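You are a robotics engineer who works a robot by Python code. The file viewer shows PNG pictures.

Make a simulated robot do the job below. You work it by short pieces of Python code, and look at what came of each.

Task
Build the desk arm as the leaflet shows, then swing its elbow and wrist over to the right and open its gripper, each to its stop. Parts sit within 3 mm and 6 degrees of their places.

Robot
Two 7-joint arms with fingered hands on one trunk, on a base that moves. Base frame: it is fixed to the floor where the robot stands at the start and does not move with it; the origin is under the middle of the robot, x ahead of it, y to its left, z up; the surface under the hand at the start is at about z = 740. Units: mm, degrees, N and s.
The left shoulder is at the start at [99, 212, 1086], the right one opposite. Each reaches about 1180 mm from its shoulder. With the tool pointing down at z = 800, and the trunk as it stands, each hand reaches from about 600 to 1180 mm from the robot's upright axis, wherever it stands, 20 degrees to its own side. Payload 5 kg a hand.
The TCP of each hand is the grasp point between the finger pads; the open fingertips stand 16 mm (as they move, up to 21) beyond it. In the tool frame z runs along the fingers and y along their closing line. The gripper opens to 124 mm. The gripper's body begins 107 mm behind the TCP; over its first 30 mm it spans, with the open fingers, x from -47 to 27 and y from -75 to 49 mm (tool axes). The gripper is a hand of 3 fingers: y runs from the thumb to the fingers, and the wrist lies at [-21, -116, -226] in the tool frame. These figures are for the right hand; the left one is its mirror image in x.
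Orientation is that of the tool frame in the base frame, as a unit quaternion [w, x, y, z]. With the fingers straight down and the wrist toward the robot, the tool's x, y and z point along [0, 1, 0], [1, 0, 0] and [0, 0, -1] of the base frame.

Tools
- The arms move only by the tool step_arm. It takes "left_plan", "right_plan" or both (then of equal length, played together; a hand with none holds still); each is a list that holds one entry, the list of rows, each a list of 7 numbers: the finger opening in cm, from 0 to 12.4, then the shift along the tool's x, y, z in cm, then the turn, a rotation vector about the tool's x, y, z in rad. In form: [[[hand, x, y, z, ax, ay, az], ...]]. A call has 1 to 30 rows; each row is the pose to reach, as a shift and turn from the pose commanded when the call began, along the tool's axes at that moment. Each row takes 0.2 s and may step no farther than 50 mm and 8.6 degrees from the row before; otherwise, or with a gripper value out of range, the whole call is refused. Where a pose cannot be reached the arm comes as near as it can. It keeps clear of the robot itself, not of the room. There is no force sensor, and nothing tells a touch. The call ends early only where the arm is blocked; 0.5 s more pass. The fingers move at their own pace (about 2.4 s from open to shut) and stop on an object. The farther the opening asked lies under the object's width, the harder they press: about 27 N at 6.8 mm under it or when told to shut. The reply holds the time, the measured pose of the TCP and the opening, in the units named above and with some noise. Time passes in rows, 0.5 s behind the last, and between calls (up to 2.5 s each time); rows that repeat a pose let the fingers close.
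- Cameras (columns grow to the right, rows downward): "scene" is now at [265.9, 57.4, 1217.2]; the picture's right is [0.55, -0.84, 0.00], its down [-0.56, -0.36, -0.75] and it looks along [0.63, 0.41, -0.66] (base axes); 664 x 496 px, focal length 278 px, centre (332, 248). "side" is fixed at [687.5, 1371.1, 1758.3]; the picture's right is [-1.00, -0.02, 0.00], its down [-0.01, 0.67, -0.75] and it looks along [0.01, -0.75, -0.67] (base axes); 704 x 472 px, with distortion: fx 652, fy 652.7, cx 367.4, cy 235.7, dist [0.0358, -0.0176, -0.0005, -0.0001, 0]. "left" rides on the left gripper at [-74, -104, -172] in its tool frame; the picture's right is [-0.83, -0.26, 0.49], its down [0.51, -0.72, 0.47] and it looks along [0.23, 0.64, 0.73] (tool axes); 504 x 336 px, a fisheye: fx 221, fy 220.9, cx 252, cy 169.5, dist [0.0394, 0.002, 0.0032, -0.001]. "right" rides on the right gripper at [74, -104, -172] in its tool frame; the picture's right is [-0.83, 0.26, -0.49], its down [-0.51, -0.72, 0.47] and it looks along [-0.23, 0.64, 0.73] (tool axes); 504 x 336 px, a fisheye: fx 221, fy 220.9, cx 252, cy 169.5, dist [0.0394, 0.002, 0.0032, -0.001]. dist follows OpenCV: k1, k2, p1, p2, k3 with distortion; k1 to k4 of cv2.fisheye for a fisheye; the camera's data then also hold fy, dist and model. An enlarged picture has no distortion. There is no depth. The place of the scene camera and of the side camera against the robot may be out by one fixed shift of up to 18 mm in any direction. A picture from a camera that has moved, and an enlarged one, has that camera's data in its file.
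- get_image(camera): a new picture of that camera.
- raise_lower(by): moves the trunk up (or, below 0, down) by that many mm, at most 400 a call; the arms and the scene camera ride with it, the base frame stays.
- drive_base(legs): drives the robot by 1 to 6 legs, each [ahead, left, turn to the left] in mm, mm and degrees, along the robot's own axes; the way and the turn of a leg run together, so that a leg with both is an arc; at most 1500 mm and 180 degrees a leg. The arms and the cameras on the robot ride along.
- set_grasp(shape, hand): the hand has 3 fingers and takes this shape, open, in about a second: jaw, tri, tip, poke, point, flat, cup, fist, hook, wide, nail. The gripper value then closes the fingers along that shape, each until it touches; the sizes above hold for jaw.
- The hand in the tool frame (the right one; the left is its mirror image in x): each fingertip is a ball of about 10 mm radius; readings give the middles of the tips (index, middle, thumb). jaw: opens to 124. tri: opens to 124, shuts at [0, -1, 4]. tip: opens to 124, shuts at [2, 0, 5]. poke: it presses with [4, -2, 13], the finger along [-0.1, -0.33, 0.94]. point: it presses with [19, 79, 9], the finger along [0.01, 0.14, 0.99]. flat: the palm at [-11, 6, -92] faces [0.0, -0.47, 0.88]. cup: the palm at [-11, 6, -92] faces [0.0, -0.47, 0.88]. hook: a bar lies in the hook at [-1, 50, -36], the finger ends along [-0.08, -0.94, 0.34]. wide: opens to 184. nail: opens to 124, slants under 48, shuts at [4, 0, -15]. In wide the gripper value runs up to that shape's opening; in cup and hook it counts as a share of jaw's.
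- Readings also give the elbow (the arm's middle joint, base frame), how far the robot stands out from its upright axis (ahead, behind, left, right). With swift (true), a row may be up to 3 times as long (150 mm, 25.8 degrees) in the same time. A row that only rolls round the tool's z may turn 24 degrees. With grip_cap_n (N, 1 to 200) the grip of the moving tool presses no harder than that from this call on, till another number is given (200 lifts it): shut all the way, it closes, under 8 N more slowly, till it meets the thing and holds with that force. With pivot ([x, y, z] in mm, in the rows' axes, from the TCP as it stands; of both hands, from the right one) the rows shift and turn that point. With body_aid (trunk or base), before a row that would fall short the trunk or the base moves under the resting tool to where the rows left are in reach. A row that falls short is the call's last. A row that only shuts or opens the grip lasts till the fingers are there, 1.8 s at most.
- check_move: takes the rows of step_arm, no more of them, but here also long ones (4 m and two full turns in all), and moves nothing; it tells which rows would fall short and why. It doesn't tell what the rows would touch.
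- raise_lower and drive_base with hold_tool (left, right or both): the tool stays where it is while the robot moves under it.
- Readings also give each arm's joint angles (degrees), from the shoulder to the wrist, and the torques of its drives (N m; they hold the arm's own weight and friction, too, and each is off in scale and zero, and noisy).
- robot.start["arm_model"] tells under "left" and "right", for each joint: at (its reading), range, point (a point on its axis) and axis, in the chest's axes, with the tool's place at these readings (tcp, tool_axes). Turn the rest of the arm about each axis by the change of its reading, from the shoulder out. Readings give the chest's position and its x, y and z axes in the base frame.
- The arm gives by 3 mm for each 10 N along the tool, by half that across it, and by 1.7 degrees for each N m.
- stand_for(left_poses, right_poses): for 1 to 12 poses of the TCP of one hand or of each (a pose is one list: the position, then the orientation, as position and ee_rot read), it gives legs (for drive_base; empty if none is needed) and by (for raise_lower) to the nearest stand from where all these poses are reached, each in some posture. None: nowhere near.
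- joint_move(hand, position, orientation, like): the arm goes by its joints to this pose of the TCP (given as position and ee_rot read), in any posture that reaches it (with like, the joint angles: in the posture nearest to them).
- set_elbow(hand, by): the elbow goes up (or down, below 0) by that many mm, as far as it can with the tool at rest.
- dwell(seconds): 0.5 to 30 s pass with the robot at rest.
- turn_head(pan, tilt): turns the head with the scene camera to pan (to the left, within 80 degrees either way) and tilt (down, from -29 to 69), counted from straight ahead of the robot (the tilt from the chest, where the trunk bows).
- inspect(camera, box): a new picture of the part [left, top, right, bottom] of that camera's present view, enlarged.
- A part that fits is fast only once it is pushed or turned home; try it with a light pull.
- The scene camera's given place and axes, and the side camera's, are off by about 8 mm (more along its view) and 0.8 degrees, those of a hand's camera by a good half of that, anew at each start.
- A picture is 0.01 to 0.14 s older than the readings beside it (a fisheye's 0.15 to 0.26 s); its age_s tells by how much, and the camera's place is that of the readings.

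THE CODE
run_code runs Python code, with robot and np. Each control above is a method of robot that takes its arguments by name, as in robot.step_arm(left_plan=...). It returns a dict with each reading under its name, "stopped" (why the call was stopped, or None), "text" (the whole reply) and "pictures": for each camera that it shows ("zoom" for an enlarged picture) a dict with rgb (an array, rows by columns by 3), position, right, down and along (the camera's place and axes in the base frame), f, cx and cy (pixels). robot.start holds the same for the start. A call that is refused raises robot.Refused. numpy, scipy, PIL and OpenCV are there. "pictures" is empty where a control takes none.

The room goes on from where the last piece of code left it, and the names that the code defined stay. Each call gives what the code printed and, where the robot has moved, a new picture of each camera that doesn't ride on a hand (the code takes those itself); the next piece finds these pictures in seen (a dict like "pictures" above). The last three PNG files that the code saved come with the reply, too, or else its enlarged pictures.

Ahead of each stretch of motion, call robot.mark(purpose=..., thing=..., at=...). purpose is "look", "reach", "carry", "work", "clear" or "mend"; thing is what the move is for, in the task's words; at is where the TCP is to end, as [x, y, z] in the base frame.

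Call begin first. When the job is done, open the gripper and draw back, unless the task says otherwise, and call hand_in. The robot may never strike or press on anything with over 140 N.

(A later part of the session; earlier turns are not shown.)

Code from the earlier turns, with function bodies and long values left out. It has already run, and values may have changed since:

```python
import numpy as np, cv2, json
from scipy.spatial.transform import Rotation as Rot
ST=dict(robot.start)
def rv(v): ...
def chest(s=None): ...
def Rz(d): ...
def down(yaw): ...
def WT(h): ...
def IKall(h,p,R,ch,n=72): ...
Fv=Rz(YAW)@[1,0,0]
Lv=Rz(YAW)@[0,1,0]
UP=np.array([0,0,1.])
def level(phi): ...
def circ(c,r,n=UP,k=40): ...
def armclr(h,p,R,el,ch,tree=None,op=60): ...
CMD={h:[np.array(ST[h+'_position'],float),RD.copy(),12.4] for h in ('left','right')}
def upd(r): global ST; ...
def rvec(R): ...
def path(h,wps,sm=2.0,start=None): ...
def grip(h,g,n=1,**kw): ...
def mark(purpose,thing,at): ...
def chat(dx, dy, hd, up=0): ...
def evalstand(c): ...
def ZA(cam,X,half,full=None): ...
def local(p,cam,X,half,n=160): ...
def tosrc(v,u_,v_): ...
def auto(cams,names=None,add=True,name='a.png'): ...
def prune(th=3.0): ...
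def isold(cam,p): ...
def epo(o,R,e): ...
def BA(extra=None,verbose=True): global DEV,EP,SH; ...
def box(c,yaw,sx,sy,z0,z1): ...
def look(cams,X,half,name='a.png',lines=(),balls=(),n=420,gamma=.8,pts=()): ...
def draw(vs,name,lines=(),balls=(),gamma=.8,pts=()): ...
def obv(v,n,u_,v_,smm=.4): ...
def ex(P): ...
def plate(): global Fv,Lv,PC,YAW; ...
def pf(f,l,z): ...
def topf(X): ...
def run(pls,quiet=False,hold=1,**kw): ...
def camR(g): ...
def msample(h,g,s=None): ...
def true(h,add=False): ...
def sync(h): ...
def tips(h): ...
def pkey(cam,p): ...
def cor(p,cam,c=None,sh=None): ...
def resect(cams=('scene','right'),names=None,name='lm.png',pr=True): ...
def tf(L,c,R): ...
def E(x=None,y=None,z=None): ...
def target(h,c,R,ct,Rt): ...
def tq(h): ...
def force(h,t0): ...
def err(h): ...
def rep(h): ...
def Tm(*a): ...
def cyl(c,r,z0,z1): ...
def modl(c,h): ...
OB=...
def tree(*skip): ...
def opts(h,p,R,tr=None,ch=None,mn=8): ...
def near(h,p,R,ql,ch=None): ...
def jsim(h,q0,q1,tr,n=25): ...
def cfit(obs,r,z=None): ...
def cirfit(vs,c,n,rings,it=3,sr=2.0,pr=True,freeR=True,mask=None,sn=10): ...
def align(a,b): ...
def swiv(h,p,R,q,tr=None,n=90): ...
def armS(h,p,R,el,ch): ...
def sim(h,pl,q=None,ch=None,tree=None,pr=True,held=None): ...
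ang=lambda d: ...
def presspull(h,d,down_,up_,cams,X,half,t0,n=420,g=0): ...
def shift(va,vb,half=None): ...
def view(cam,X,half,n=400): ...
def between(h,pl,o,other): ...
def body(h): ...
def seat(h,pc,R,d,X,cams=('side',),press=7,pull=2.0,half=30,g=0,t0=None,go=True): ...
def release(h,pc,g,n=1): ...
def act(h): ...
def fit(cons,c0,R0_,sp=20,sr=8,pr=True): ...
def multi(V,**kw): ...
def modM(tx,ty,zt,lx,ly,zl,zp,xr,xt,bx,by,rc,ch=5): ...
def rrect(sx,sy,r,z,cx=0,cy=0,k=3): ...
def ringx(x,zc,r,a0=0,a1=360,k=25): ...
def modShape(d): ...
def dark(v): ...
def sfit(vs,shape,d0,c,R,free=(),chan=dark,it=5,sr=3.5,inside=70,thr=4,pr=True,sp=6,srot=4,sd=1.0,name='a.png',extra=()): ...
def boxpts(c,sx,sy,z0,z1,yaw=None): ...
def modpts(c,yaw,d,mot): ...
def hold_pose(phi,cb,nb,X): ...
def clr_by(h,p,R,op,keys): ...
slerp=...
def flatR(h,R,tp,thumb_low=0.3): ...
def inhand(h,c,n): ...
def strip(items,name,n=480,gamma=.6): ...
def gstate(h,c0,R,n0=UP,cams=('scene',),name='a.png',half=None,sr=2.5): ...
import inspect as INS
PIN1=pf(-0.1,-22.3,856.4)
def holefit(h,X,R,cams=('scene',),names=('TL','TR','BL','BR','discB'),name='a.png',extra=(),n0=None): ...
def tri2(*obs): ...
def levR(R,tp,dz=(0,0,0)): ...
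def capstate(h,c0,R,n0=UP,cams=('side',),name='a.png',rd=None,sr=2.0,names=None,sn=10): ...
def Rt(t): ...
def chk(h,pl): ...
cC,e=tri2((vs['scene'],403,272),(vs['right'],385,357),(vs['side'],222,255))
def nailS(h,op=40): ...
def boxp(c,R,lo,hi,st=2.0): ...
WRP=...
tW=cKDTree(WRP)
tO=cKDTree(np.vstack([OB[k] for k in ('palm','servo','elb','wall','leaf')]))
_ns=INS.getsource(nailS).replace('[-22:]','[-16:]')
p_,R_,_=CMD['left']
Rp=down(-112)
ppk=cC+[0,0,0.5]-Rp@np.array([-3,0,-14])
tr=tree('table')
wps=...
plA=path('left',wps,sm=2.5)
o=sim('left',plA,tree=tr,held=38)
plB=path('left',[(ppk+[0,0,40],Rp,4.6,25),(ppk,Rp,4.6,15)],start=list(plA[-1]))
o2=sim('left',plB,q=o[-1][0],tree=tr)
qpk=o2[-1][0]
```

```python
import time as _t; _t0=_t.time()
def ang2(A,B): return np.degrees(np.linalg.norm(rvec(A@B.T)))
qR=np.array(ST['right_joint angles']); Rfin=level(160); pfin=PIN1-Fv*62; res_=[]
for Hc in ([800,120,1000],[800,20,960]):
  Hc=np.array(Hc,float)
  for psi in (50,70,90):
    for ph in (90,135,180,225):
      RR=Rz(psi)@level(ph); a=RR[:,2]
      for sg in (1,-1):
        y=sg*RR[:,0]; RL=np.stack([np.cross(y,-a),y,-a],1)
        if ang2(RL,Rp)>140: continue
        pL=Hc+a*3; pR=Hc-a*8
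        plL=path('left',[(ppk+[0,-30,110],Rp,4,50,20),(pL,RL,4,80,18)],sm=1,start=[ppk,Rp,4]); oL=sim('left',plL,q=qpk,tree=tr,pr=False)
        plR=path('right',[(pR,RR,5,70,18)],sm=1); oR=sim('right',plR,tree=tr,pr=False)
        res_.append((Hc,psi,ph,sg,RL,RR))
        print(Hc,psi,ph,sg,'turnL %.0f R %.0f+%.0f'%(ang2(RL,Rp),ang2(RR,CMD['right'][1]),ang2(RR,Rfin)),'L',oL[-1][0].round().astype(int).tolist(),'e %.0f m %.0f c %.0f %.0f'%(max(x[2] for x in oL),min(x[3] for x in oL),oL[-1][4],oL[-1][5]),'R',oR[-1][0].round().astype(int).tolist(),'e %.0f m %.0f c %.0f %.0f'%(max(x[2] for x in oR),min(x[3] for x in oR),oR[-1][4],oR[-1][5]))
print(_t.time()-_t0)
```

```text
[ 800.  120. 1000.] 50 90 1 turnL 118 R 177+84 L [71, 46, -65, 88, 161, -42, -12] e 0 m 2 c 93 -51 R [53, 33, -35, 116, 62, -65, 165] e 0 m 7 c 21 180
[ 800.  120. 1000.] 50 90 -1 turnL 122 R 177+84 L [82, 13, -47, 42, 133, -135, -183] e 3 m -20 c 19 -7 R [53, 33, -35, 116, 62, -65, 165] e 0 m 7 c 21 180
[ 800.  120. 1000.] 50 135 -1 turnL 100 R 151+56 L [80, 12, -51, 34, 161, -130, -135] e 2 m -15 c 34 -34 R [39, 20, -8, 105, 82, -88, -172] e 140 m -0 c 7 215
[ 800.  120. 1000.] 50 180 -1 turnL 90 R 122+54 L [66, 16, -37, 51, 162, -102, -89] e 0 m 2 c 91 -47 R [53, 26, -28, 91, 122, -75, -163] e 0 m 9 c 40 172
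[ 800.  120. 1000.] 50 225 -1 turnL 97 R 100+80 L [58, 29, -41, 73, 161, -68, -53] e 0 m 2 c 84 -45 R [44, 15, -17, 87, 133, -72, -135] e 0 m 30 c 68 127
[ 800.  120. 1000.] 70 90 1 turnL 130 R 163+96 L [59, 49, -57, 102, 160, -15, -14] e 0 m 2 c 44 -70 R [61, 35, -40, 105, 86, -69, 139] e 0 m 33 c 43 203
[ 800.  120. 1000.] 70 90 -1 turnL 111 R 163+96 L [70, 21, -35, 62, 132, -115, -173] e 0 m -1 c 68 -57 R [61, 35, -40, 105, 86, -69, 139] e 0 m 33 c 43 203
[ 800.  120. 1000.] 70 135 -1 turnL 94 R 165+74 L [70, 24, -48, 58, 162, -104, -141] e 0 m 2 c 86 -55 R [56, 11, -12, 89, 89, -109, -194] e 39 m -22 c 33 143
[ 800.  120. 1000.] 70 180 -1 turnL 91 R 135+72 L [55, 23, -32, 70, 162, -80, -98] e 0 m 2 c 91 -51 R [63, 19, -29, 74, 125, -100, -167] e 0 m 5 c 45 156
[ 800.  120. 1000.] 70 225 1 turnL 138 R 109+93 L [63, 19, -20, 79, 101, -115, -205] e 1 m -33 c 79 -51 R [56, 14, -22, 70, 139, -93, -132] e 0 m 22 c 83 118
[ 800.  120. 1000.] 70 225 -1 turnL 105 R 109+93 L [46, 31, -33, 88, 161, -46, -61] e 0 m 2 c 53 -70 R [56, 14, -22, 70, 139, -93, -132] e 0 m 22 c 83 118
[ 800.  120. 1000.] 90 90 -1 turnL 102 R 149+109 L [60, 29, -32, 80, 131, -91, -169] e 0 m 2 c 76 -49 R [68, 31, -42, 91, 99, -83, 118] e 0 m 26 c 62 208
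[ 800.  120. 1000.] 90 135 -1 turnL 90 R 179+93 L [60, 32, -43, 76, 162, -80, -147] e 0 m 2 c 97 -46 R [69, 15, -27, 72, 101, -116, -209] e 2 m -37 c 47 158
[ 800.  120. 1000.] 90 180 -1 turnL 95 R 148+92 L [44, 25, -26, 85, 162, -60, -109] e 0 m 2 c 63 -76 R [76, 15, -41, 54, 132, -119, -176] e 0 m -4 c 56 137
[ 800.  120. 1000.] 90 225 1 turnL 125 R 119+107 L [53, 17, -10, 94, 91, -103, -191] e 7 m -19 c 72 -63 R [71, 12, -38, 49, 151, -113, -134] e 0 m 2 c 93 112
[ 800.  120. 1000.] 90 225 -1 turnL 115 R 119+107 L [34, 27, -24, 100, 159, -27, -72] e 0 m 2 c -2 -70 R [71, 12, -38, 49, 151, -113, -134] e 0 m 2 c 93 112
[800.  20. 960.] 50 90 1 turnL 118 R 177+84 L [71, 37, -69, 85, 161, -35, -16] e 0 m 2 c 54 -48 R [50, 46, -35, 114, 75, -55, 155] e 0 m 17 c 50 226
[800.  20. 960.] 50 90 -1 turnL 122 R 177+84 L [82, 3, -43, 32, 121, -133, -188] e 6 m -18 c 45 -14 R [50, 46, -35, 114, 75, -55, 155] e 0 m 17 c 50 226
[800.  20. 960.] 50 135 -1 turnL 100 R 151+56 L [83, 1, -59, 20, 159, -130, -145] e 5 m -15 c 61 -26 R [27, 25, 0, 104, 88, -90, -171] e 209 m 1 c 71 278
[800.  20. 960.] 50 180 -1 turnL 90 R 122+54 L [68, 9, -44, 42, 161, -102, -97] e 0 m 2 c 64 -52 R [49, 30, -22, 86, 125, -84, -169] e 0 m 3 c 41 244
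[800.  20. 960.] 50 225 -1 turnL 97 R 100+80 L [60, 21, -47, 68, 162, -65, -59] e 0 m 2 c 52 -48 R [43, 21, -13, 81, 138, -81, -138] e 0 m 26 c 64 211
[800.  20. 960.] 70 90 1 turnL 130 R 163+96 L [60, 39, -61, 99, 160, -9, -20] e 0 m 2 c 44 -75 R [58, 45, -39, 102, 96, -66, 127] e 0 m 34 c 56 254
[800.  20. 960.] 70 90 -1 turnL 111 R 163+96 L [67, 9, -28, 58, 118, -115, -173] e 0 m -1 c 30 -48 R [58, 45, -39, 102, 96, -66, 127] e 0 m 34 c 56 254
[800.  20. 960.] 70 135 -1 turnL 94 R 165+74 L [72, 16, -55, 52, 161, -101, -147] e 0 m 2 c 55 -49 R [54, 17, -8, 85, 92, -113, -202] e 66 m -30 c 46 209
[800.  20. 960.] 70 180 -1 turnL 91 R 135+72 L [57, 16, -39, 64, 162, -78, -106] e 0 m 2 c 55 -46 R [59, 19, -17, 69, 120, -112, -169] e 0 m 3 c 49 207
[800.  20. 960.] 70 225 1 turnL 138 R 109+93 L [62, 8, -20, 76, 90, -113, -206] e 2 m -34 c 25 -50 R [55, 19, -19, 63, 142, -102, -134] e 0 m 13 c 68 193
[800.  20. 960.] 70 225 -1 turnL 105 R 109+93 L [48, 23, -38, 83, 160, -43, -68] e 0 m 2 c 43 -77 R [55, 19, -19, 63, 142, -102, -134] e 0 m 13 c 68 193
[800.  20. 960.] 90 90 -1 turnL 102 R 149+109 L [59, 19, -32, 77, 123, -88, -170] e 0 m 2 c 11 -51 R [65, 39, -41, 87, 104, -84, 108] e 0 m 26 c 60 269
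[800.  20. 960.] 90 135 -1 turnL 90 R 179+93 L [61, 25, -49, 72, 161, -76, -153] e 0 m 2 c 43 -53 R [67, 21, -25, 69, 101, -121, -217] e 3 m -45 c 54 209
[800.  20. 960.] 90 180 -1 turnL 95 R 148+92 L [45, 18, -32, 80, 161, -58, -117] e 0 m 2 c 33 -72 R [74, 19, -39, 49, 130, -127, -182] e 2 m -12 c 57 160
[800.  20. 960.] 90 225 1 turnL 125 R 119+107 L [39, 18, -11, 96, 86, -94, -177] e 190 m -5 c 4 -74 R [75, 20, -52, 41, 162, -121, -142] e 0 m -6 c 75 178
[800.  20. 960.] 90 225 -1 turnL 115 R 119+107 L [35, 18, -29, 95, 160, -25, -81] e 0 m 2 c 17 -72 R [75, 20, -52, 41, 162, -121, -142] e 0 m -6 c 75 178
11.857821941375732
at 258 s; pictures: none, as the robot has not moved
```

```python
_t0=_t.time(); ch=chest(); qfin=np.array([43,54,-61,128,10,-19,-72.]); cand=[]
def best(h,p,R,f,ch=ch):
    Q,EL,mg=IKall(h,p,R,ch,36); k=[i for i in range(len(Q)) if mg[i]>14 and Q[i][5]<-12 and f(Q[i])]
    return [(Q[i],EL[i],mg[i]) for i in k]
for Hc in ([780,120,1040],[840,60,1000],[760,0,1040],[850,160,1040],[700,20,1080]):
  Hc=np.array(Hc,float)
  for psi in (20,45,70,95,120):
   for el_ in (0,25):
    for ph in range(60,300,30):
      RR=Rz(psi)@rv(np.radians(-el_)*Lv)@level(ph); a=RR[:,2]
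      bR=best('right',Hc-a*8,RR,lambda q:-75<q[2]<-25 and q[1]<90)
      if not bR: continue
      bR=min(bR,key=lambda b:np.abs(b[0]-qR).sum()+np.abs(b[0]-qfin).sum())
      for sg in (1,-1):
        y=sg*RR[:,0]; RL=np.stack([np.cross(y,-a),y,-a],1)
        bL=best('left',Hc+a*3,RL,lambda q:-130<q[2]<-100 and q[1]<90)
        if not bL: continue
        bL=min(bL,key=lambda b:np.abs(b[0]-qpk).sum())
        cL=min(armclr('left',Hc+a*3,RL,bL[1],ch,tr)); cR=min(armclr('right',Hc-a*8,RR,bR[1],ch,tr))
        if min(cL,cR)<35: continue
        cost=np.abs(bL[0]-qpk).sum()+np.abs(bR[0]-qR).sum()+np.abs(bR[0]-qfin).sum()
        cand.append((cost,Hc,psi,el_,ph,sg,RL,RR,bL,bR,cL,cR))
cand.sort(key=lambda c:c[0]); print(len(cand),_t.time()-_t0)
for c_ in cand[:16]: print(int(c_[0]),c_[1],c_[2:6],c_[8][0].round().astype(int).tolist(),int(c_[8][2]),c_[9][0].round().astype(int).tolist(),int(c_[9][2]),int(c_[10]),int(c_[11]))
```

```text
71 2.6644721031188965
703 [ 780.  120. 1040.] (20, 0, 180, 1) [114, 27, -111, 66, 149, -94, 65] 15 [46, 37, -35, 117, 100, -31, -139] 26 65 84
775 [ 760.    0. 1040.] (45, 25, 60, -1) [118, 17, -110, 69, 149, -97, 147] 15 [47, 59, -51, 125, -9, -15, -143] 18 79 80
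789 [ 700.   20. 1080.] (20, 0, 180, 1) [115, 28, -105, 83, 147, -84, 78] 16 [39, 58, -31, 129, 124, -24, -152] 14 75 130
802 [ 760.    0. 1040.] (20, 0, 180, 1) [110, 20, -103, 67, 145, -89, 74] 18 [38, 49, -25, 118, 123, -35, -156] 15 71 89
851 [ 840.   60. 1000.] (45, 25, 60, 1) [114, 31, -126, 75, -146, -55, -78] 17 [57, 48, -59, 112, -9, -15, -145] 27 99 65
855 [ 760.    0. 1040.] (45, 25, 60, 1) [118, 34, -125, 93, -142, -42, -84] 22 [47, 59, -51, 125, -9, -15, -143] 18 85 80
860 [ 780.  120. 1040.] (45, 0, 180, 1) [112, 41, -105, 84, 147, -72, 84] 17 [52, 30, -29, 101, 121, -65, -157] 14 86 80
867 [ 700.   20. 1080.] (120, 25, 60, -1) [126, 45, -111, 124, 111, -25, -122] 19 [69, 44, -52, 90, 142, -83, 68] 21 124 70
868 [ 840.   60. 1000.] (20, 0, 60, 1) [97, 12, -119, 35, -147, -100, -54] 15 [63, 39, -60, 123, 7, -71, -158] 14 45 52
890 [ 760.    0. 1040.] (120, 25, 60, -1) [120, 40, -109, 114, 116, -26, -131] 30 [68, 36, -45, 75, 135, -93, 66] 21 88 77
902 [ 780.  120. 1040.] (45, 0, 210, 1) [110, 34, -102, 72, 148, -93, 107] 15 [48, 29, -30, 98, 139, -59, -148] 24 84 84
913 [ 780.  120. 1040.] (120, 25, 60, -1) [119, 53, -107, 113, 128, -35, -150] 21 [69, 25, -44, 72, 128, -89, 69] 26 83 87
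915 [ 840.   60. 1000.] (70, 25, 60, -1) [114, 26, -108, 68, 150, -85, 156] 14 [56, 44, -49, 98, 125, -28, 79] 38 81 93
918 [ 760.    0. 1040.] (70, 25, 60, 1) [111, 44, -116, 111, -88, -21, -141] 31 [47, 55, -40, 112, 126, -28, 82] 32 42 82
930 [ 850.  160. 1040.] (70, 25, 60, -1) [114, 33, -104, 68, 147, -93, 155] 16 [54, 30, -40, 100, 94, -34, 104] 44 49 80
943 [ 840.   60. 1000.] (45, 25, 120, 1) [117, 38, -115, 90, 146, -30, 30] 18 [58, 45, -48, 99, 129, -38, 131] 35 111 41
at 258 s; pictures: none, as the robot has not moved
```

```python
_t0=_t.time(); cand=[]
def best(h,p,R,f,ch=ch):
    Q,EL,mg=IKall(h,p,R,ch,36); k=[i for i in range(len(Q)) if mg[i]>12 and f(Q[i])]
    return [(Q[i],EL[i],mg[i]) for i in k]
Rr0=CMD['right'][1]
for Hc in ([800,120,1060],[860,60,1040],[760,0,1080],[880,180,1060],[900,0,1000]):
  Hc=np.array(Hc,float)
  for psi in (-20,5,30,55,80,105,130):
   for el_ in (0,25,45,60):
    for ph in range(0,360,30):
      RR=Rz(psi)@rv(np.radians(-el_)*Lv)@level(ph); a=RR[:,2]
      if ang2(RR,Rfin)>115: continue
      for sg in (1,-1):
        y=sg*RR[:,0]; RL=np.stack([np.cross(y,-a),y,-a],1)
        bL=best('left',Hc+a*3,RL,lambda q:-130<q[2]<-95 and q[1]<90 and q[5]<-10 and q[4]>0 and q[6]<60)
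        if not bL: continue
        bR=best('right',Hc-a*8,RR,lambda q:-80<q[2]<-20 and q[1]<90)
        if not bR: continue
        bR=min(bR,key=lambda b:np.abs(b[0]-qR).sum()+np.abs(b[0]-qfin).sum())
        bL=min(bL,key=lambda b:np.abs(b[0]-qpk).sum())
        cL=min(armclr('left',Hc+a*3,RL,bL[1],ch,tr)); cR=min(armclr('right',Hc-a*8,RR,bR[1],ch,tr))
        if min(cL,cR)<30: continue
        cost=max(ang2(RL,Rp),ang2(RR,Rr0))+ang2(RR,Rfin)+.15*(np.abs(bL[0]-qpk).sum()+np.abs(bR[0]-qR).sum()+np.abs(bR[0]-qfin).sum())
        cand.append((cost,Hc,psi,el_,ph,sg,RL,RR,bL,bR,cL,cR))
cand.sort(key=lambda c:c[0]); print(len(cand),_t.time()-_t0)
for c_ in cand[:22]: print(int(c_[0]),c_[1],c_[2:6],'turn',int(ang2(c_[6],Rp)),int(ang2(c_[7],Rr0)),int(ang2(c_[7],Rfin)),c_[8][0].round().astype(int).tolist(),int(c_[8][2]),c_[9][0].round().astype(int).tolist(),int(c_[9][2]),int(c_[10]),int(c_[11]))
```

```text
103 6.607668876647949
216 [ 800.  120. 1060.] (5, 0, 150, 1) turn 126 113 11 [108, 24, -99, 56, 147, -99, 34] 15 [67, 44, -58, 126, 34, -37, -87] 17 32 88
238 [ 800.  120. 1060.] (5, 25, 150, 1) turn 115 130 26 [121, 30, -110, 73, 138, -79, 33] 26 [48, 38, -48, 121, 10, -13, -94] 22 91 41
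243 [ 800.  120. 1060.] (-20, 25, 150, 1) turn 96 122 34 [121, 18, -114, 61, 139, -93, 10] 21 [47, 28, -54, 124, -33, -43, -66] 20 67 67
249 [ 760.    0. 1080.] (5, 25, 150, 1) turn 115 130 26 [124, 22, -111, 79, 141, -71, 41] 22 [38, 53, -36, 128, 36, -6, -113] 15 126 77
262 [ 860.   60. 1040.] (5, 25, 180, 1) turn 139 121 32 [122, 10, -119, 51, 138, -92, 51] 22 [51, 41, -48, 104, 11, 21, -66] 39 52 31
262 [ 800.  120. 1060.] (5, 25, 180, 1) turn 139 121 32 [125, 23, -116, 71, 133, -89, 58] 25 [48, 38, -49, 114, 18, 12, -78] 30 97 40
264 [ 760.    0. 1080.] (-20, 25, 180, 1) turn 118 116 35 [128, 5, -119, 64, 136, -94, 42] 21 [47, 51, -56, 128, -74, -33, 9] 15 122 81
269 [ 800.  120. 1060.] (5, 25, 120, 1) turn 93 143 46 [112, 32, -101, 71, 147, -77, 4] 17 [58, 39, -60, 126, -8, -40, -95] 17 73 32
276 [ 800.  120. 1060.] (-20, 25, 120, 1) turn 78 132 54 [113, 19, -106, 54, 148, -99, -15] 16 [58, 26, -64, 124, -28, -71, -88] 20 36 58
280 [ 800.  120. 1060.] (30, 25, 150, 1) turn 134 141 38 [126, 38, -115, 88, 137, -59, 55] 26 [74, 50, -74, 110, -1, 20, -65] 33 132 35
285 [ 860.   60. 1040.] (30, 25, 150, 1) turn 134 141 38 [125, 27, -120, 74, 146, -58, 49] 18 [68, 48, -62, 99, -16, 32, -51] 44 101 61
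285 [ 880.  180. 1060.] (30, 25, 150, 1) turn 134 141 38 [125, 34, -118, 70, 145, -68, 42] 19 [79, 39, -74, 97, -7, 21, -57] 46 54 64
285 [ 760.    0. 1080.] (30, 25, 150, 1) turn 134 141 38 [136, 26, -127, 93, 149, -46, 57] 14 [58, 62, -54, 115, -14, 30, -51] 28 122 86
288 [ 760.    0. 1080.] (30, 0, 150, 1) turn 142 128 31 [108, 33, -97, 85, 147, -62, 60] 17 [48, 51, -26, 120, 105, -52, -158] 14 113 112
288 [ 900.    0. 1000.] (30, 25, 150, 1) turn 134 141 38 [117, 18, -114, 61, 142, -61, 49] 21 [70, 49, -65, 88, -10, 42, -58] 55 76 100
291 [ 760.    0. 1080.] (-20, 45, 150, 1) turn 86 140 51 [131, 17, -115, 81, 133, -69, 21] 31 [46, 47, -59, 124, -76, -39, -27] 19 141 34
297 [ 860.   60. 1040.] (30, 0, 150, 1) turn 142 128 31 [107, 27, -100, 61, 152, -75, 47] 12 [87, 53, -76, 104, -47, 30, 0] 39 50 84
298 [ 900.    0. 1000.] (5, 45, 150, 1) turn 107 145 45 [122, 11, -118, 59, 133, -64, 30] 28 [52, 40, -51, 92, 20, 30, -110] 51 92 55
301 [ 760.    0. 1080.] (5, 45, 150, 1) turn 107 145 45 [135, 22, -119, 91, 129, -56, 48] 27 [38, 49, -42, 119, 33, 18, -125] 25 136 56
304 [ 900.    0. 1000.] (5, 45, 180, 1) turn 134 139 50 [124, 5, -123, 55, 126, -76, 59] 24 [56, 36, -53, 80, 15, 55, -81] 59 97 56
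305 [ 800.  120. 1060.] (-20, 45, 120, 1) turn 63 146 67 [125, 24, -118, 71, 149, -77, -23] 14 [53, 26, -65, 115, -57, -58, -76] 28 89 31
305 [ 760.    0. 1080.] (-20, 45, 180, 1) turn 112 136 49 [136, 11, -120, 82, 124, -76, 52] 27 [25, 30, -28, 117, 19, 22, -111] 27 134 43
at 258 s; pictures: none, as the robot has not moved
```

```python
mark('mend','large cap',ppk)
r=robot.set_grasp(shape='nail',hand='left'); upd(r); CMD['left'][2]=12.4
p_,R_,_=CMD['left']
wps=[(np.array([715,130,1040.]),slerp(R_,Rp,.3),4.6,42),(np.array([825,380,965.]),slerp(R_,Rp,.85),4.6,45),(ppk+[-3,-25,125],Rp,4.6,35)]
plA=path('left',wps,sm=2.5); o=sim('left',plA,tree=tr,held=60); print([int(x[4]) for x in o]); chk('left',plA)
run({'left':plA})
resect(('scene','side','left'),names=['TL','TR','BL','BR','disc3','cap2','cap3'])
pa,Ra=act('left'); print(pa-CMD['left'][0])
w_=pa+Ra@WT('left')
vs=look(['side'],w_,130,n=700,name='b.png',balls=[w_])
vs=look(['scene','side','left'],cC,45,n=600,lines=[circ(cC,19),circ(cC,4.5)],gamma=.6)
```

```text
left 17 rows; end q [ 113.   45. -120.   57.  144.  -77. -116.] elbow [ 521.  615. 1267.] maxerr 0.2 margin 6 hand 20 arm 26 dq 26
[25, 19, 26, 48, 65, 82, 95, 84, 94, 118, 139, 121, 94, 68, 44, 29, 24]
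every row is in reach
left fingertips at the last pose, as now bent (base frame): [[836.0, 422.0, 860.0], [876.0, 487.0, 919.0], [889.0, 554.0, 861.0]]
Traceback (most recent call last):
  File "code39", line 13, in run
    for h in pls: rep(h)
                  ~~~^^^
  File "code45", line 13, in rep
    p,R=true(h,True); print(h,'t',ST['clock'],'cmd',CMD[h][0],'err(f,l,z)',err(h),'rot',(Rz(-YAW)@np.degrees(rvec(R@CMD[h][1].T))).round(1),'w',ST[h+'_gripper_width'],'\n  q',np.round(ST[h+'_joint angles']),'el',np.round(ST[h+'_elbow']),'tips',ST[h+'_fingertips'])
        ~~~~^^^^^^^^
  File "code40", line 12, in true
    if add: msample(h,g)
            ~~~~~~~^^^^^
  File "code40", line 6, in msample
    s=s or ST; p=np.array(s[h+'_position']); R=qR(s[h+'_ee_rot']); Rm=R.T@camR(g); o=R.T@(g['position']-p)
                                               ~~^^^^^^^^^^^^^^^^
TypeError: 'numpy.ndarray' object is not callable
at 263 s; pictures: scene, side
```

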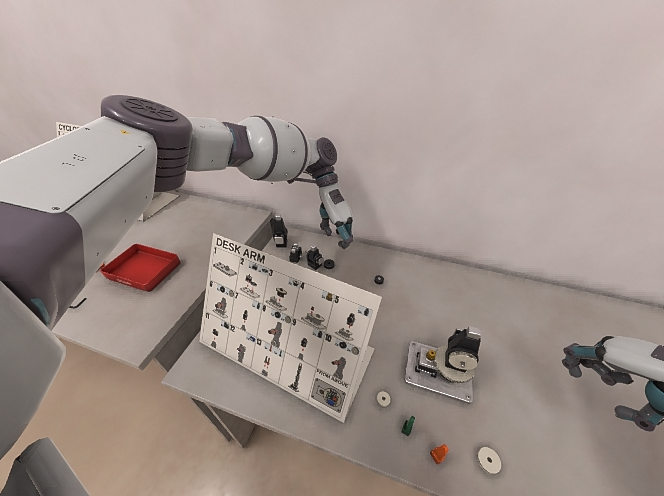

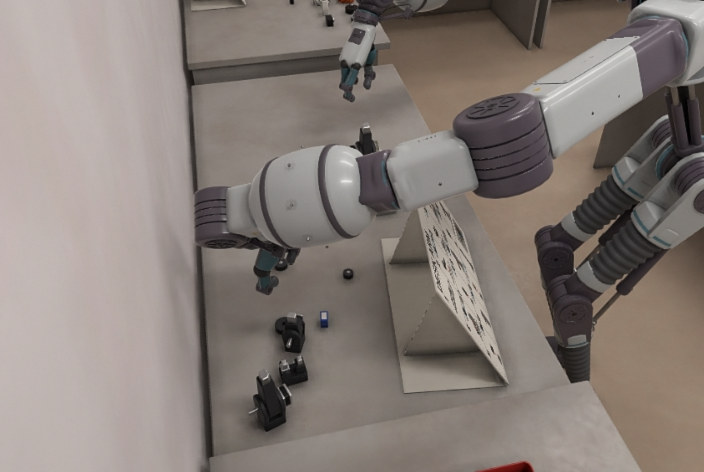

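```python
qRt=qR
def qR(q): return Rot.from_quat([q[1],q[2],q[3],q[0]]).as_matrix()
import types,dis
used=set()
def walk(co):
    for i_ in dis.get_instructions(co):
        if i_.opname=='LOAD_GLOBAL': used.add(i_.argval)
    for k_ in co.co_consts:
        if isinstance(k_,types.CodeType): walk(k_)
for k_,f_ in list(globals().items()):
    if isinstance(f_,types.FunctionType) and f_.__code__.co_filename.startswith('code'): walk(f_.__code__)
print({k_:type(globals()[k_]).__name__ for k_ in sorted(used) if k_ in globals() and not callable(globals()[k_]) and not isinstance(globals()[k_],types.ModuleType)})
rep('left')
resect(('scene','side','left'),names=['TL','TR','BL','BR','disc3','cap2','cap3'])
pa,Ra=act('left'); print(pa-CMD['left'][0])
w_=pa+Ra@WT('left')
vs=look(['side'],w_,130,n=700,name='b.png',balls=[w_])
vs=look(['scene','side','left'],cC,45,n=600,lines=[circ(cC,19),circ(cC,4.5)],gamma=.6)
```

```text
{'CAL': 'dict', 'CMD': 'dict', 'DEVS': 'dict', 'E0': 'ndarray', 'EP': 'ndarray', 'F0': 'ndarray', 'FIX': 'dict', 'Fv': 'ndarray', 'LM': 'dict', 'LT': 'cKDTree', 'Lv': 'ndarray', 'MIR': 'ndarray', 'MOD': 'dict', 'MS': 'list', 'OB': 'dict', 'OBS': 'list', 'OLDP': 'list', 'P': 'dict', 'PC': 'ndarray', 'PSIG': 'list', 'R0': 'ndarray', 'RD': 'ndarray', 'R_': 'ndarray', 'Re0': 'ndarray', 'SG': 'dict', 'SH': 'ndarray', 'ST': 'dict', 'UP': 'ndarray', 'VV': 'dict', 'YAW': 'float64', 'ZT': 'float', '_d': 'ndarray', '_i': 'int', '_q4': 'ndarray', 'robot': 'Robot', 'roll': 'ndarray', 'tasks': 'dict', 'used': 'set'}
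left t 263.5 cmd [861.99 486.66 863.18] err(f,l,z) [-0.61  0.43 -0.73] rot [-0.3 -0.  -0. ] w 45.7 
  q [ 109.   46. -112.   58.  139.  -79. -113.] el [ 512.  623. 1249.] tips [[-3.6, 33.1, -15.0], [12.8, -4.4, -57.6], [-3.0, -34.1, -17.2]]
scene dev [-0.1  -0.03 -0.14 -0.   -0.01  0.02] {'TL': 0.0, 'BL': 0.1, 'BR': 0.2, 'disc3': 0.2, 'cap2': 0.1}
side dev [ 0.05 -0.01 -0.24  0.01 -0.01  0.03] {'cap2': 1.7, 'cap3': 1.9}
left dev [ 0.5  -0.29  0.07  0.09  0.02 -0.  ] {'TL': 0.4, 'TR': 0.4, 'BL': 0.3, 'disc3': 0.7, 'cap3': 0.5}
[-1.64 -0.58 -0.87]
at 263 s; pictures: lm.png, b.png, a.png
```

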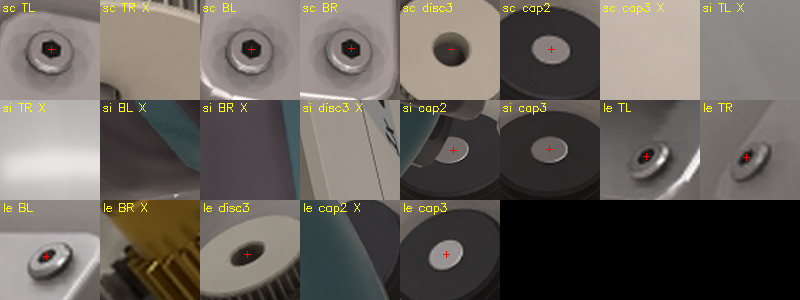

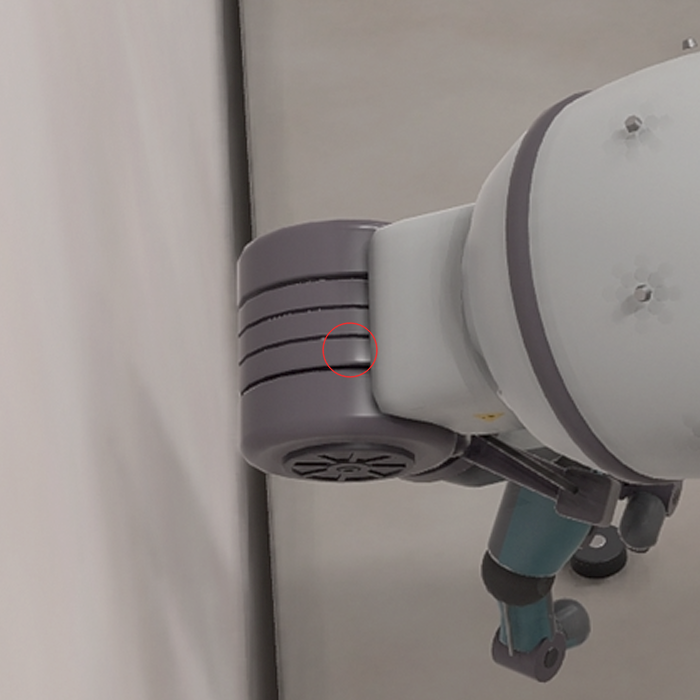

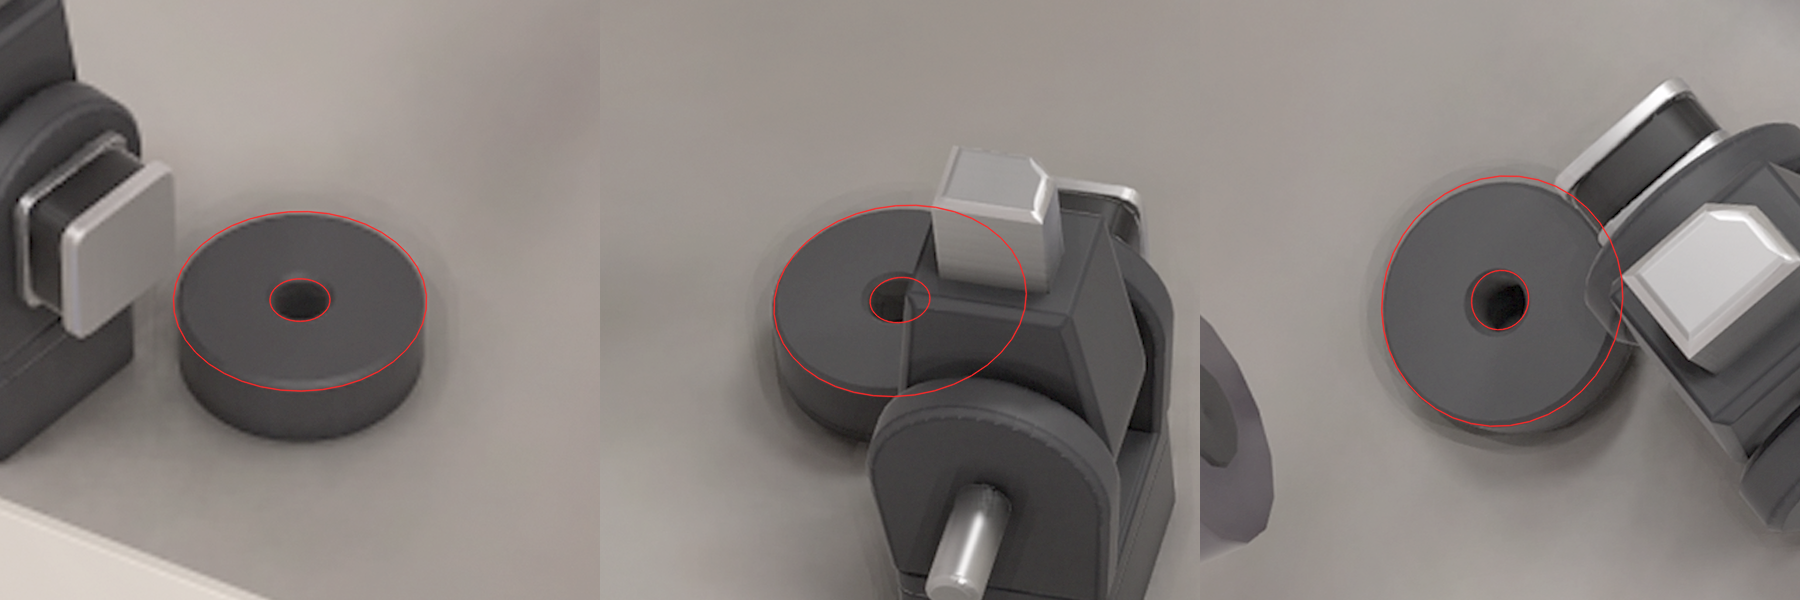

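```python
tb=np.array([[-3.6,33.1,-15.0],[-3.0,-34.1,-17.2]])
Rp=down(-112)@rv(np.radians([-2.0,0,0])); mid=tb.mean(0)
ppk=cC-Rp@mid; ppk[2]=740+10.6-(Rp@mid)[2]; ppk+=np.array([1.0,0.3,0.6]); print(ppk,tb@Rp.T+ppk)
pl=path('left',[(ppk+[5,-8,60],Rp,4.6,25),(ppk+[1,-1,18],Rp,4.6,18),(ppk+[0,0,5],Rp,4.6,8),(ppk,Rp,4.6,4)],sm=1.5)
print([round((tW.query(nailS('left',46)[:,:3]@R.T+p)[0]-nailS('left',46)[:,3]).min()) for p,R,g in pl])
run({'left':pl},hold=0,quiet=True)
grip('left',0,n=4,hold=0,grip_cap_n=5)
def pinch(h,c0,R,n0=UP,cams=('scene',),name='a.png',rings=None,names=None,sr=2.0,sn=10,thick=12):
    cams=tuple(cams)+(h,); resect(cams,pr=False,names=names)
    pa,Ra=act(h); tp=np.array(ST[h+'_fingertips'])@Ra.T+pa
    vs=look(cams,c0,R+16,n=640); vl=[v for v in vs.values() if v]
    c,n,L=cirfit(vl,c0,n0,rings,sr=sr,it=4,sn=sn)
    print('hand err',pa-CMD[h][0],'tips (radial,height)',[(float(np.linalg.norm(np.cross(t-c,n)).round(1)),float(((t-c)@n).round(1))) for t in tp],'in hand',Ra.T@(c-pa),(Ra.T@n).round(3).tolist())
    draw(vl,name,L+[circ(c-thick*n,R,n)],tp,gamma=.6); return c,n,Ra.T@(c-pa),Ra.T@n
NM=['TL','TR','BL','BR','disc3','cap2','cap3','discB']
c,n,cb,nb=pinch('left',cC,19,rings=[(4.2,0,1),(18.6,-.4,1)],names=NM)
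```

```text
[865.87 510.86 735.13] [[850.33 482.03 751.27]
 [876.08 544.14 751.13]]
[42, 27, 22, 19, 16, 14, 13, 11, 11, 11]
left t 267.5 cmd [865.87 510.86 735.13] err(f,l,z) [-0.46 -0.29  1.  ] rot [ 0.  -0.1  0.1] w 31.4 
  q [  94.   37. -105.   36.  138.  -83. -126.] el [ 538.  560. 1150.] tips [[-3.7, 24.9, -14.0], [13.3, -4.6, -67.1], [-3.5, -27.2, -17.1]]
circle [862.67 513.34 752.4 ] plate [257.71 373.09 752.4 ] normal(f,l,z) [0.012, -0.017, 1.0] r [ 5.12 18.03] inliers 86 / 100 sd [0.06 0.06 0.07 0.31 0.57]
hand err [-0.51  0.27 -0.25] tips (radial,height) [(25.5, -2.6), (16.7, 49.7), (26.7, -1.5)] in hand [ -3.31  -0.48 -17.55] [0.02, 0.038, -0.999]
at 267 s; pictures: scene, side, lm.png, a.png
```

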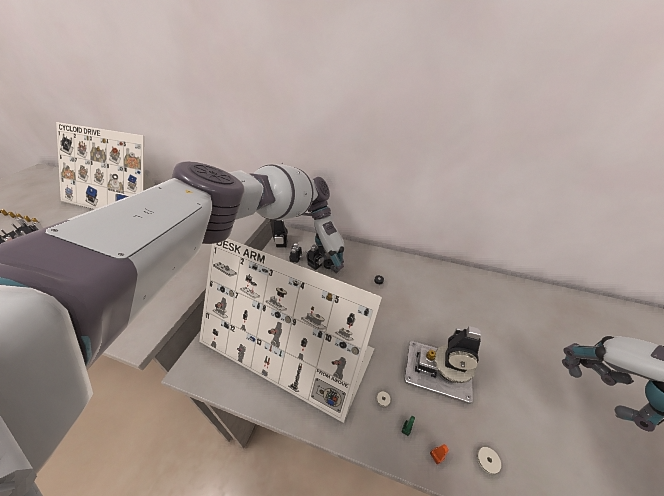

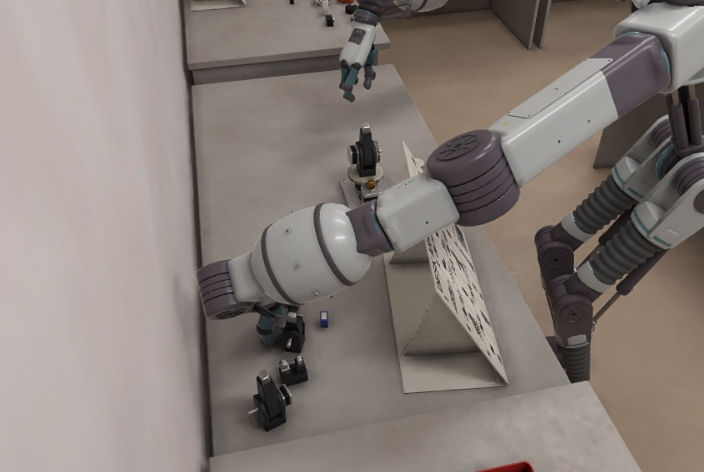

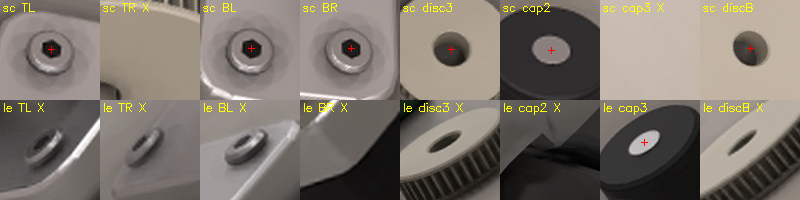

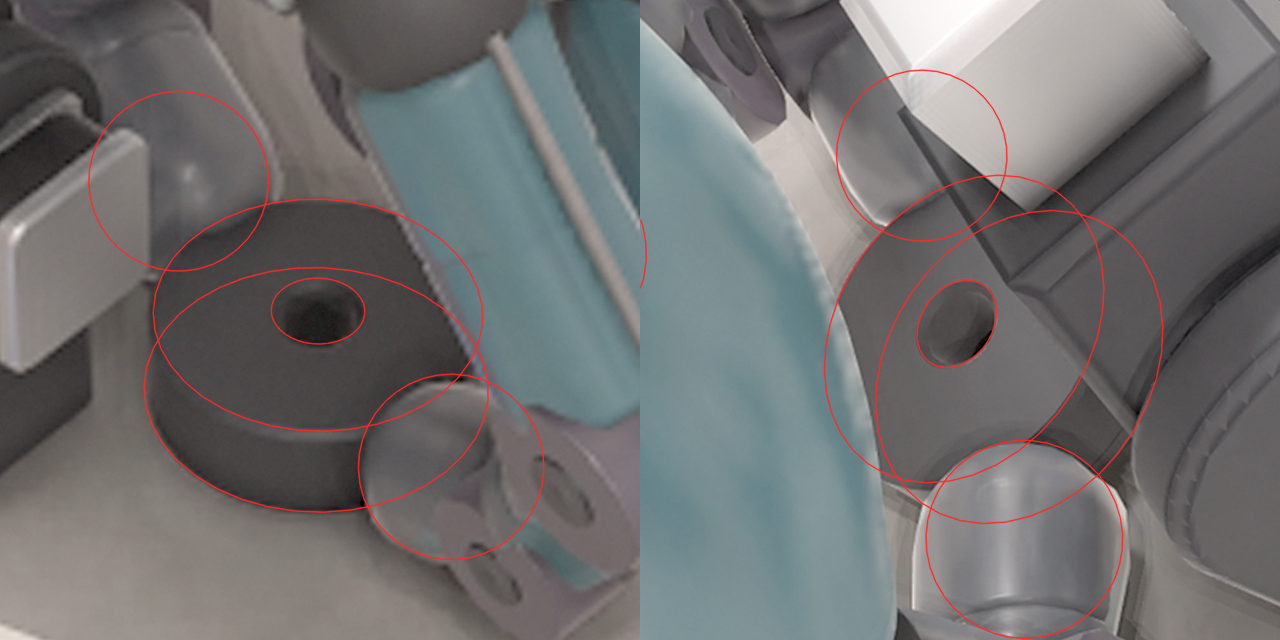

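```python
cbL=np.array([-3.3,-0.6,-16.6]); nbL=np.array([0,.035,-1.]); nbL/=np.linalg.norm(nbL)
Hc=np.array([795,85,1070.]); RR=Rz(3)@rv(np.radians(-22)*Lv)@level(150); aH=RR[:,2]
yv=RR[:,0]; RL=np.stack([np.cross(yv,-aH),yv,-aH],1); RL=align(RL@nbL,aH)@RL
pLh=Hc+aH*12.3-RL@cbL       # Hc: middle of the dot face
pRh=Hc-RR@np.array([-4,0.6,2.0])
p_,R_,_=CMD['left']; away=np.array([.75,-.66,0])
plL=path('left',[(p_+UP*12+away*2,R_,0,6),(p_+UP*45+away*10,R_,0,16),(p_+[5,-45,140],slerp(R_,RL,.05),0,28),(np.array([820,270,1020.]),slerp(R_,RL,.55),0,38),(pLh,RL,0,32)],sm=2.5)
oL=sim('left',plL,tree=tr,held=38); print([int(x[4]) for x in oL]); print([int(x[5]) for x in oL]); print([int(x[3]) for x in oL])
p2,R2,_=CMD['right']
plR=path('right',[(np.array([690,-70,1010.]),slerp(R2,RR,.6),5.2,35),(pRh-aH*45,RR,5.2,30)],sm=2.5)
oR=sim('right',plR,tree=tr); print([int(x[4]) for x in oR]); print([int(x[5]) for x in oR]); print([int(x[0][5]) for x in oR])
chk('left',plL); chk('right',plR)
```

```text
left 25 rows; end q [ 127.   25. -121.   74.  149.  -74.   28.] elbow [ 597.  471. 1375.] maxerr 0.2 margin 14 hand 6 arm 8 dq 10
[10, 9, 9, 8, 6, 6, 8, 9, 13, 18, 24, 31, 37, 43, 49, 55, 61, 67, 72, 77, 84, 90, 98, 103, 104]
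[11, 11, 10, 9, 8, 7, 10, 11, 15, 20, 26, 33, 39, 45, 51, 57, 63, 69, 74, 80, 86, 93, 100, 105, 107]
[25, 25, 25, 25, 26, 26, 26, 27, 27, 27, 27, 27, 26, 26, 25, 24, 23, 21, 20, 18, 16, 15, 14, 14, 14]
right 20 rows; end q [ 50.  49. -54. 128. -14. -16. -64.] elbow [ 329. -464.  994.] maxerr 0.2 margin 2 hand 44 arm 179 dq 7
[132, 126, 117, 110, 104, 101, 99, 98, 97, 97, 97, 92, 82, 70, 62, 55, 50, 47, 44, 43]
[312, 309, 306, 304, 304, 304, 305, 307, 309, 312, 313, 307, 294, 276, 257, 237, 217, 196, 183, 179]
[-61, -60, -58, -56, -54, -52, -50, -48, -46, -44, -42, -39, -37, -34, -31, -27, -23, -19, -17, -16]
every row is in reach
left fingertips at the last pose, as now bent (base frame): [[816.0, 77.0, 1054.0], [846.0, 119.0, 1091.0], [793.0, 99.0, 1095.0]]
every row is in reach
right fingertips at the last pose, as now bent (base frame): [[747.0, 101.0, 1028.0], [699.0, 56.0, 1041.0], [751.0, 32.0, 1063.0]]
at 267 s; pictures: scene, side
```

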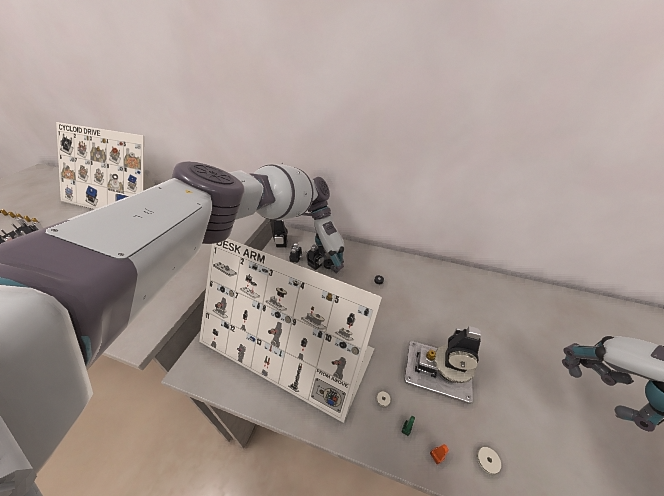

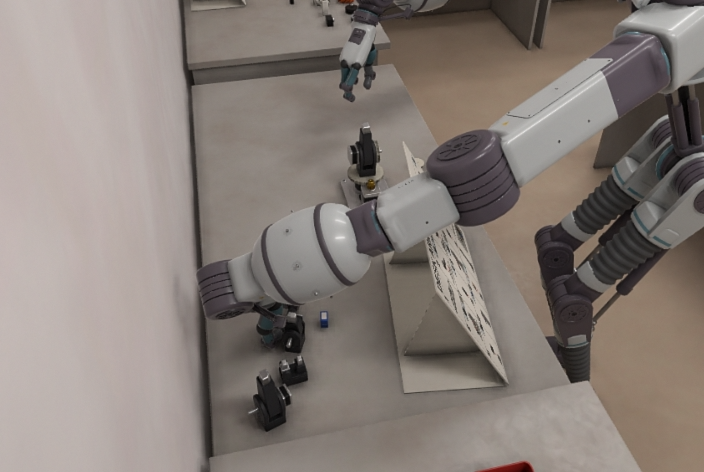

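```python
away=np.array([.5,-.87,0])
plL=path('left',[(p_+UP*12+away*3,R_,0,6),(p_+UP*45+away*13,R_,0,16),(p_+[3,-50,140],slerp(R_,RL,.05),0,28),(np.array([820,270,1020.]),slerp(R_,RL,.55),0,38),(pLh,RL,0,32)],sm=2.5)
plR=path('right',[(np.array([735,-70,1010.]),slerp(R2,RR,.5),5.2,35),(pRh-aH*40,RR,5.2,30)],sm=2.5)
oR=sim('right',plR,tree=tr); assert min(x[3] for x in oR)>8 and min(x[4] for x in oR)>25
mark('carry','large cap',pLh)
run({'left':plL[:6]},hold=0,quiet=True); print(ST['left_gripper_width'],ST['left_fingertips'])
assert ST['left_gripper_width']>29
rest=plL[6:]; n_=max(len(rest),len(plR))
run({'left':rest,'right':plR},quiet=True); print(ST['left_gripper_width'],ST['left_fingertips'])
r=robot.set_grasp(shape='jaw',hand='right'); upd(r); CMD['right'][2]=12.4
rep('left'); rep('right')
vs=look(['scene','right','left'],Hc,50,n=640,gamma=.6,lines=[circ(Hc,19,aH),circ(Hc+aH*12.3,19,aH)])
```

```text
right 20 rows; end q [ 50.  48. -53. 127. -12. -16. -65.] elbow [ 332. -462.  993.] maxerr 0.2 margin 7 hand 45 arm 177 dq 6
Traceback (most recent call last):
  File "code164", line 5, in <module>
    oR=sim('right',plR,tree=tr); assert min(x[3] for x in oR)>8 and min(x[4] for x in oR)>25
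                                        ^^^^^^^^^^^^^^^^^^^^^^^^^^^^^^^^^^^^^^^^^^^^^^^^^^^^
AssertionError
at 267 s; pictures: none, as the robot has not moved
```

```python
mark('carry','large cap',pLh)
r=robot.set_grasp(shape='jaw',hand='right'); upd(r); CMD['right'][2]=12.4
run({'left':plL[:6]},hold=0,quiet=True); print(ST['left_gripper_width'],ST['left_fingertips'])
assert ST['left_gripper_width']>29
run({'left':plL[6:],'right':plR})
vs=look(['scene','right','left'],Hc,50,n=640,gamma=.6,lines=[circ(Hc,19,aH),circ(Hc+aH*12.3,19,aH)])
```

```text
31.9 [[-3.2, 24.7, -15.4], [13.1, -3.9, -68.6], [-3.5, -27.2, -17.1]]
left t 274.6 cmd [ 791.51   86.31 1065.92] err(f,l,z) [-0.22  0.18  0.36] rot [-0.2  0.2  0.2] w 31.0 
  q [ 122.   27. -112.   74.  141.  -77.   33.] el [ 598.  488. 1343.] tips [[-4.1, 24.7, -14.8], [13.1, -2.7, -68.8], [-4.5, -28.5, -16.0]]
right t 274.6 cmd [ 759.62   71.57 1051.33] err(f,l,z) [ 0.95  0.4  -0.14] rot [0.1 0.2 0.2] w 52.3 
  q [ 50.  48. -53. 127. -11. -16. -66.] el [ 331. -459.  994.] tips [[9.1, 36.4, 4.8], [-14.9, 35.3, 5.9], [0.2, -36.5, 3.3]]
at 275 s; pictures: scene, side, a.png
```

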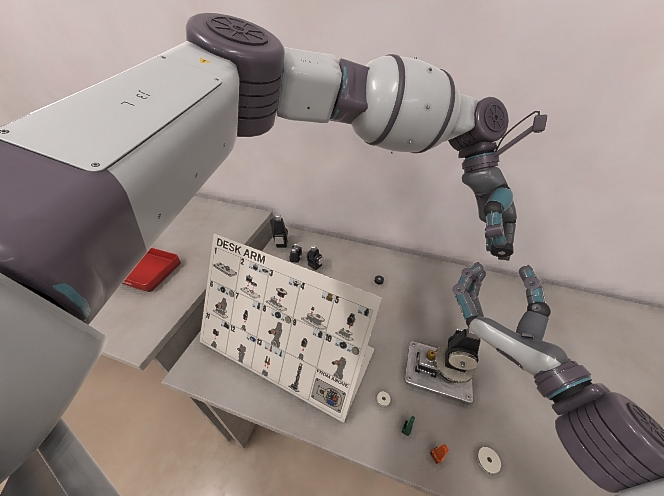

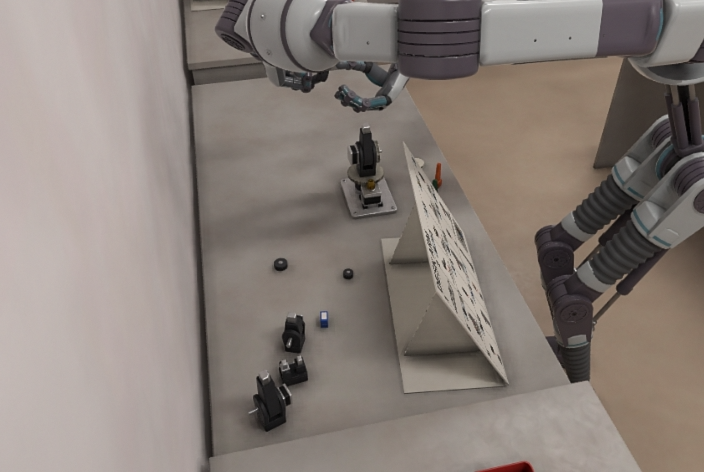

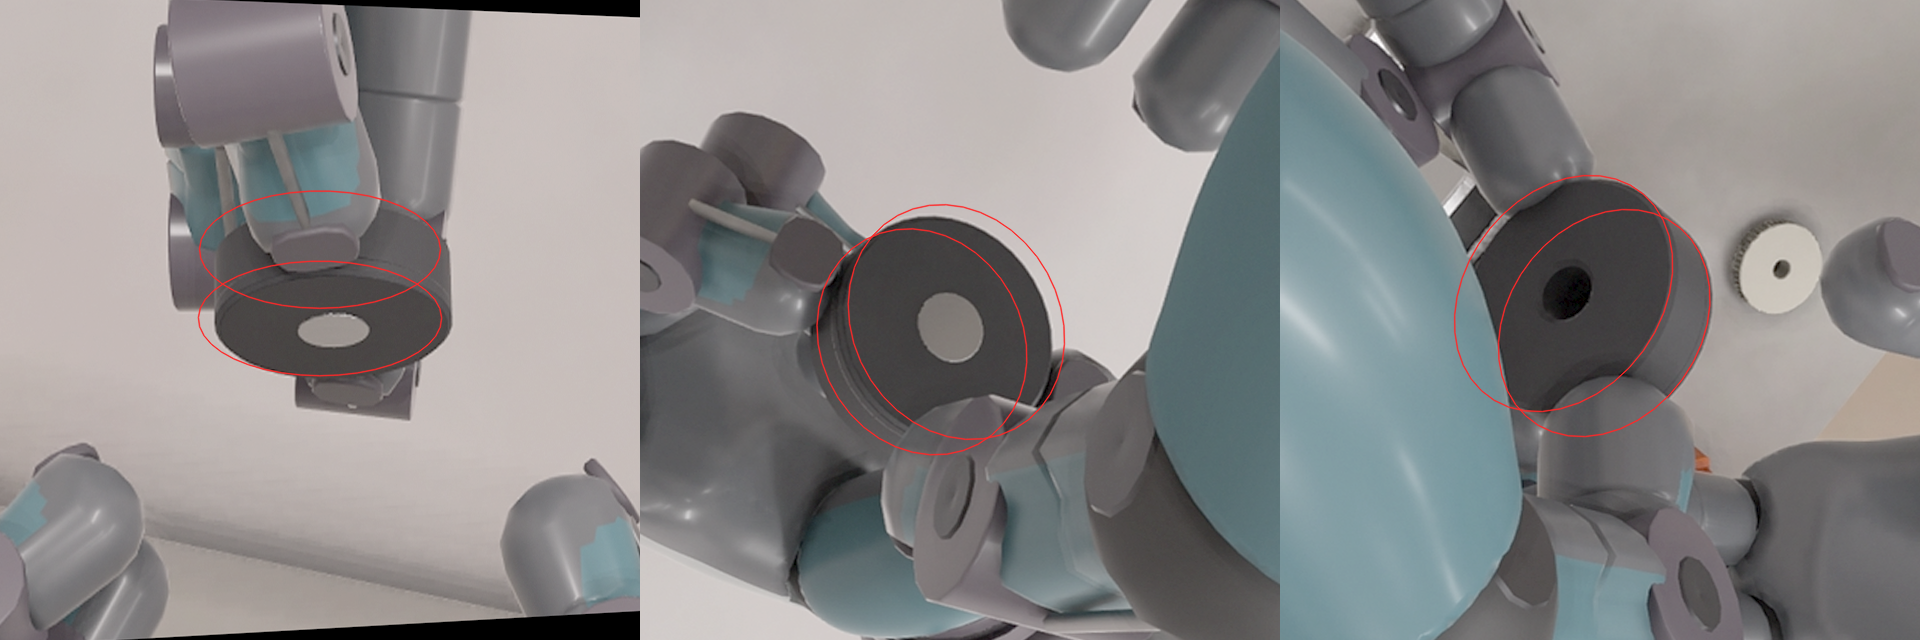

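```python
resect(('scene',),pr=False,names=NM)
cs=[]
for k in range(3):
    vs=look(['scene','right'],Hc,32,n=640); vl=list(vs.values())
    c,n,L=cirfit(vl,Hc+[0,-2,-1],-aH,[(5.6,0,-1),(18.2,-.6,1)],sr=2.5,it=4); pa,Ra=act('right'); cs.append((Ra.T@(c-pa),Ra.T@n)); print(cs[-1],pa-CMD['right'][0])
draw(vl,'a.png',L+[circ(c-12*n,19,n)],gamma=.6)
```

```text
circle [ 794.82   82.04 1069.41] plate [  87.79  -29.08 1069.41] normal(f,l,z) [-0.926, -0.07, -0.371] r [ 5.56 18.15] inliers 150 / 165 sd [0.04 0.05 0.04 0.31 0.37]
(array([-2.89, -1.7 , 40.45]), array([ 0.01, -0.02, -1.  ])) [ 0.48 -0.19 -0.04]
circle [ 794.81   82.04 1069.4 ] plate [  87.78  -29.08 1069.4 ] normal(f,l,z) [-0.926, -0.069, -0.37] r [ 5.56 18.14] inliers 151 / 164 sd [0.04 0.05 0.04 0.32 0.37]
(array([-2.89, -1.69, 40.44]), array([ 0.01, -0.02, -1.  ])) [ 0.48 -0.19 -0.04]
circle [ 794.82   82.05 1069.41] plate [  87.79  -29.07 1069.41] normal(f,l,z) [-0.926, -0.069, -0.37] r [ 5.56 18.13] inliers 152 / 165 sd [0.04 0.05 0.04 0.32 0.36]
(array([-2.89, -1.69, 40.45]), array([ 0.01, -0.02, -1.  ])) [ 0.48 -0.19 -0.04]
at 275 s; pictures: lm.png, a.png
```

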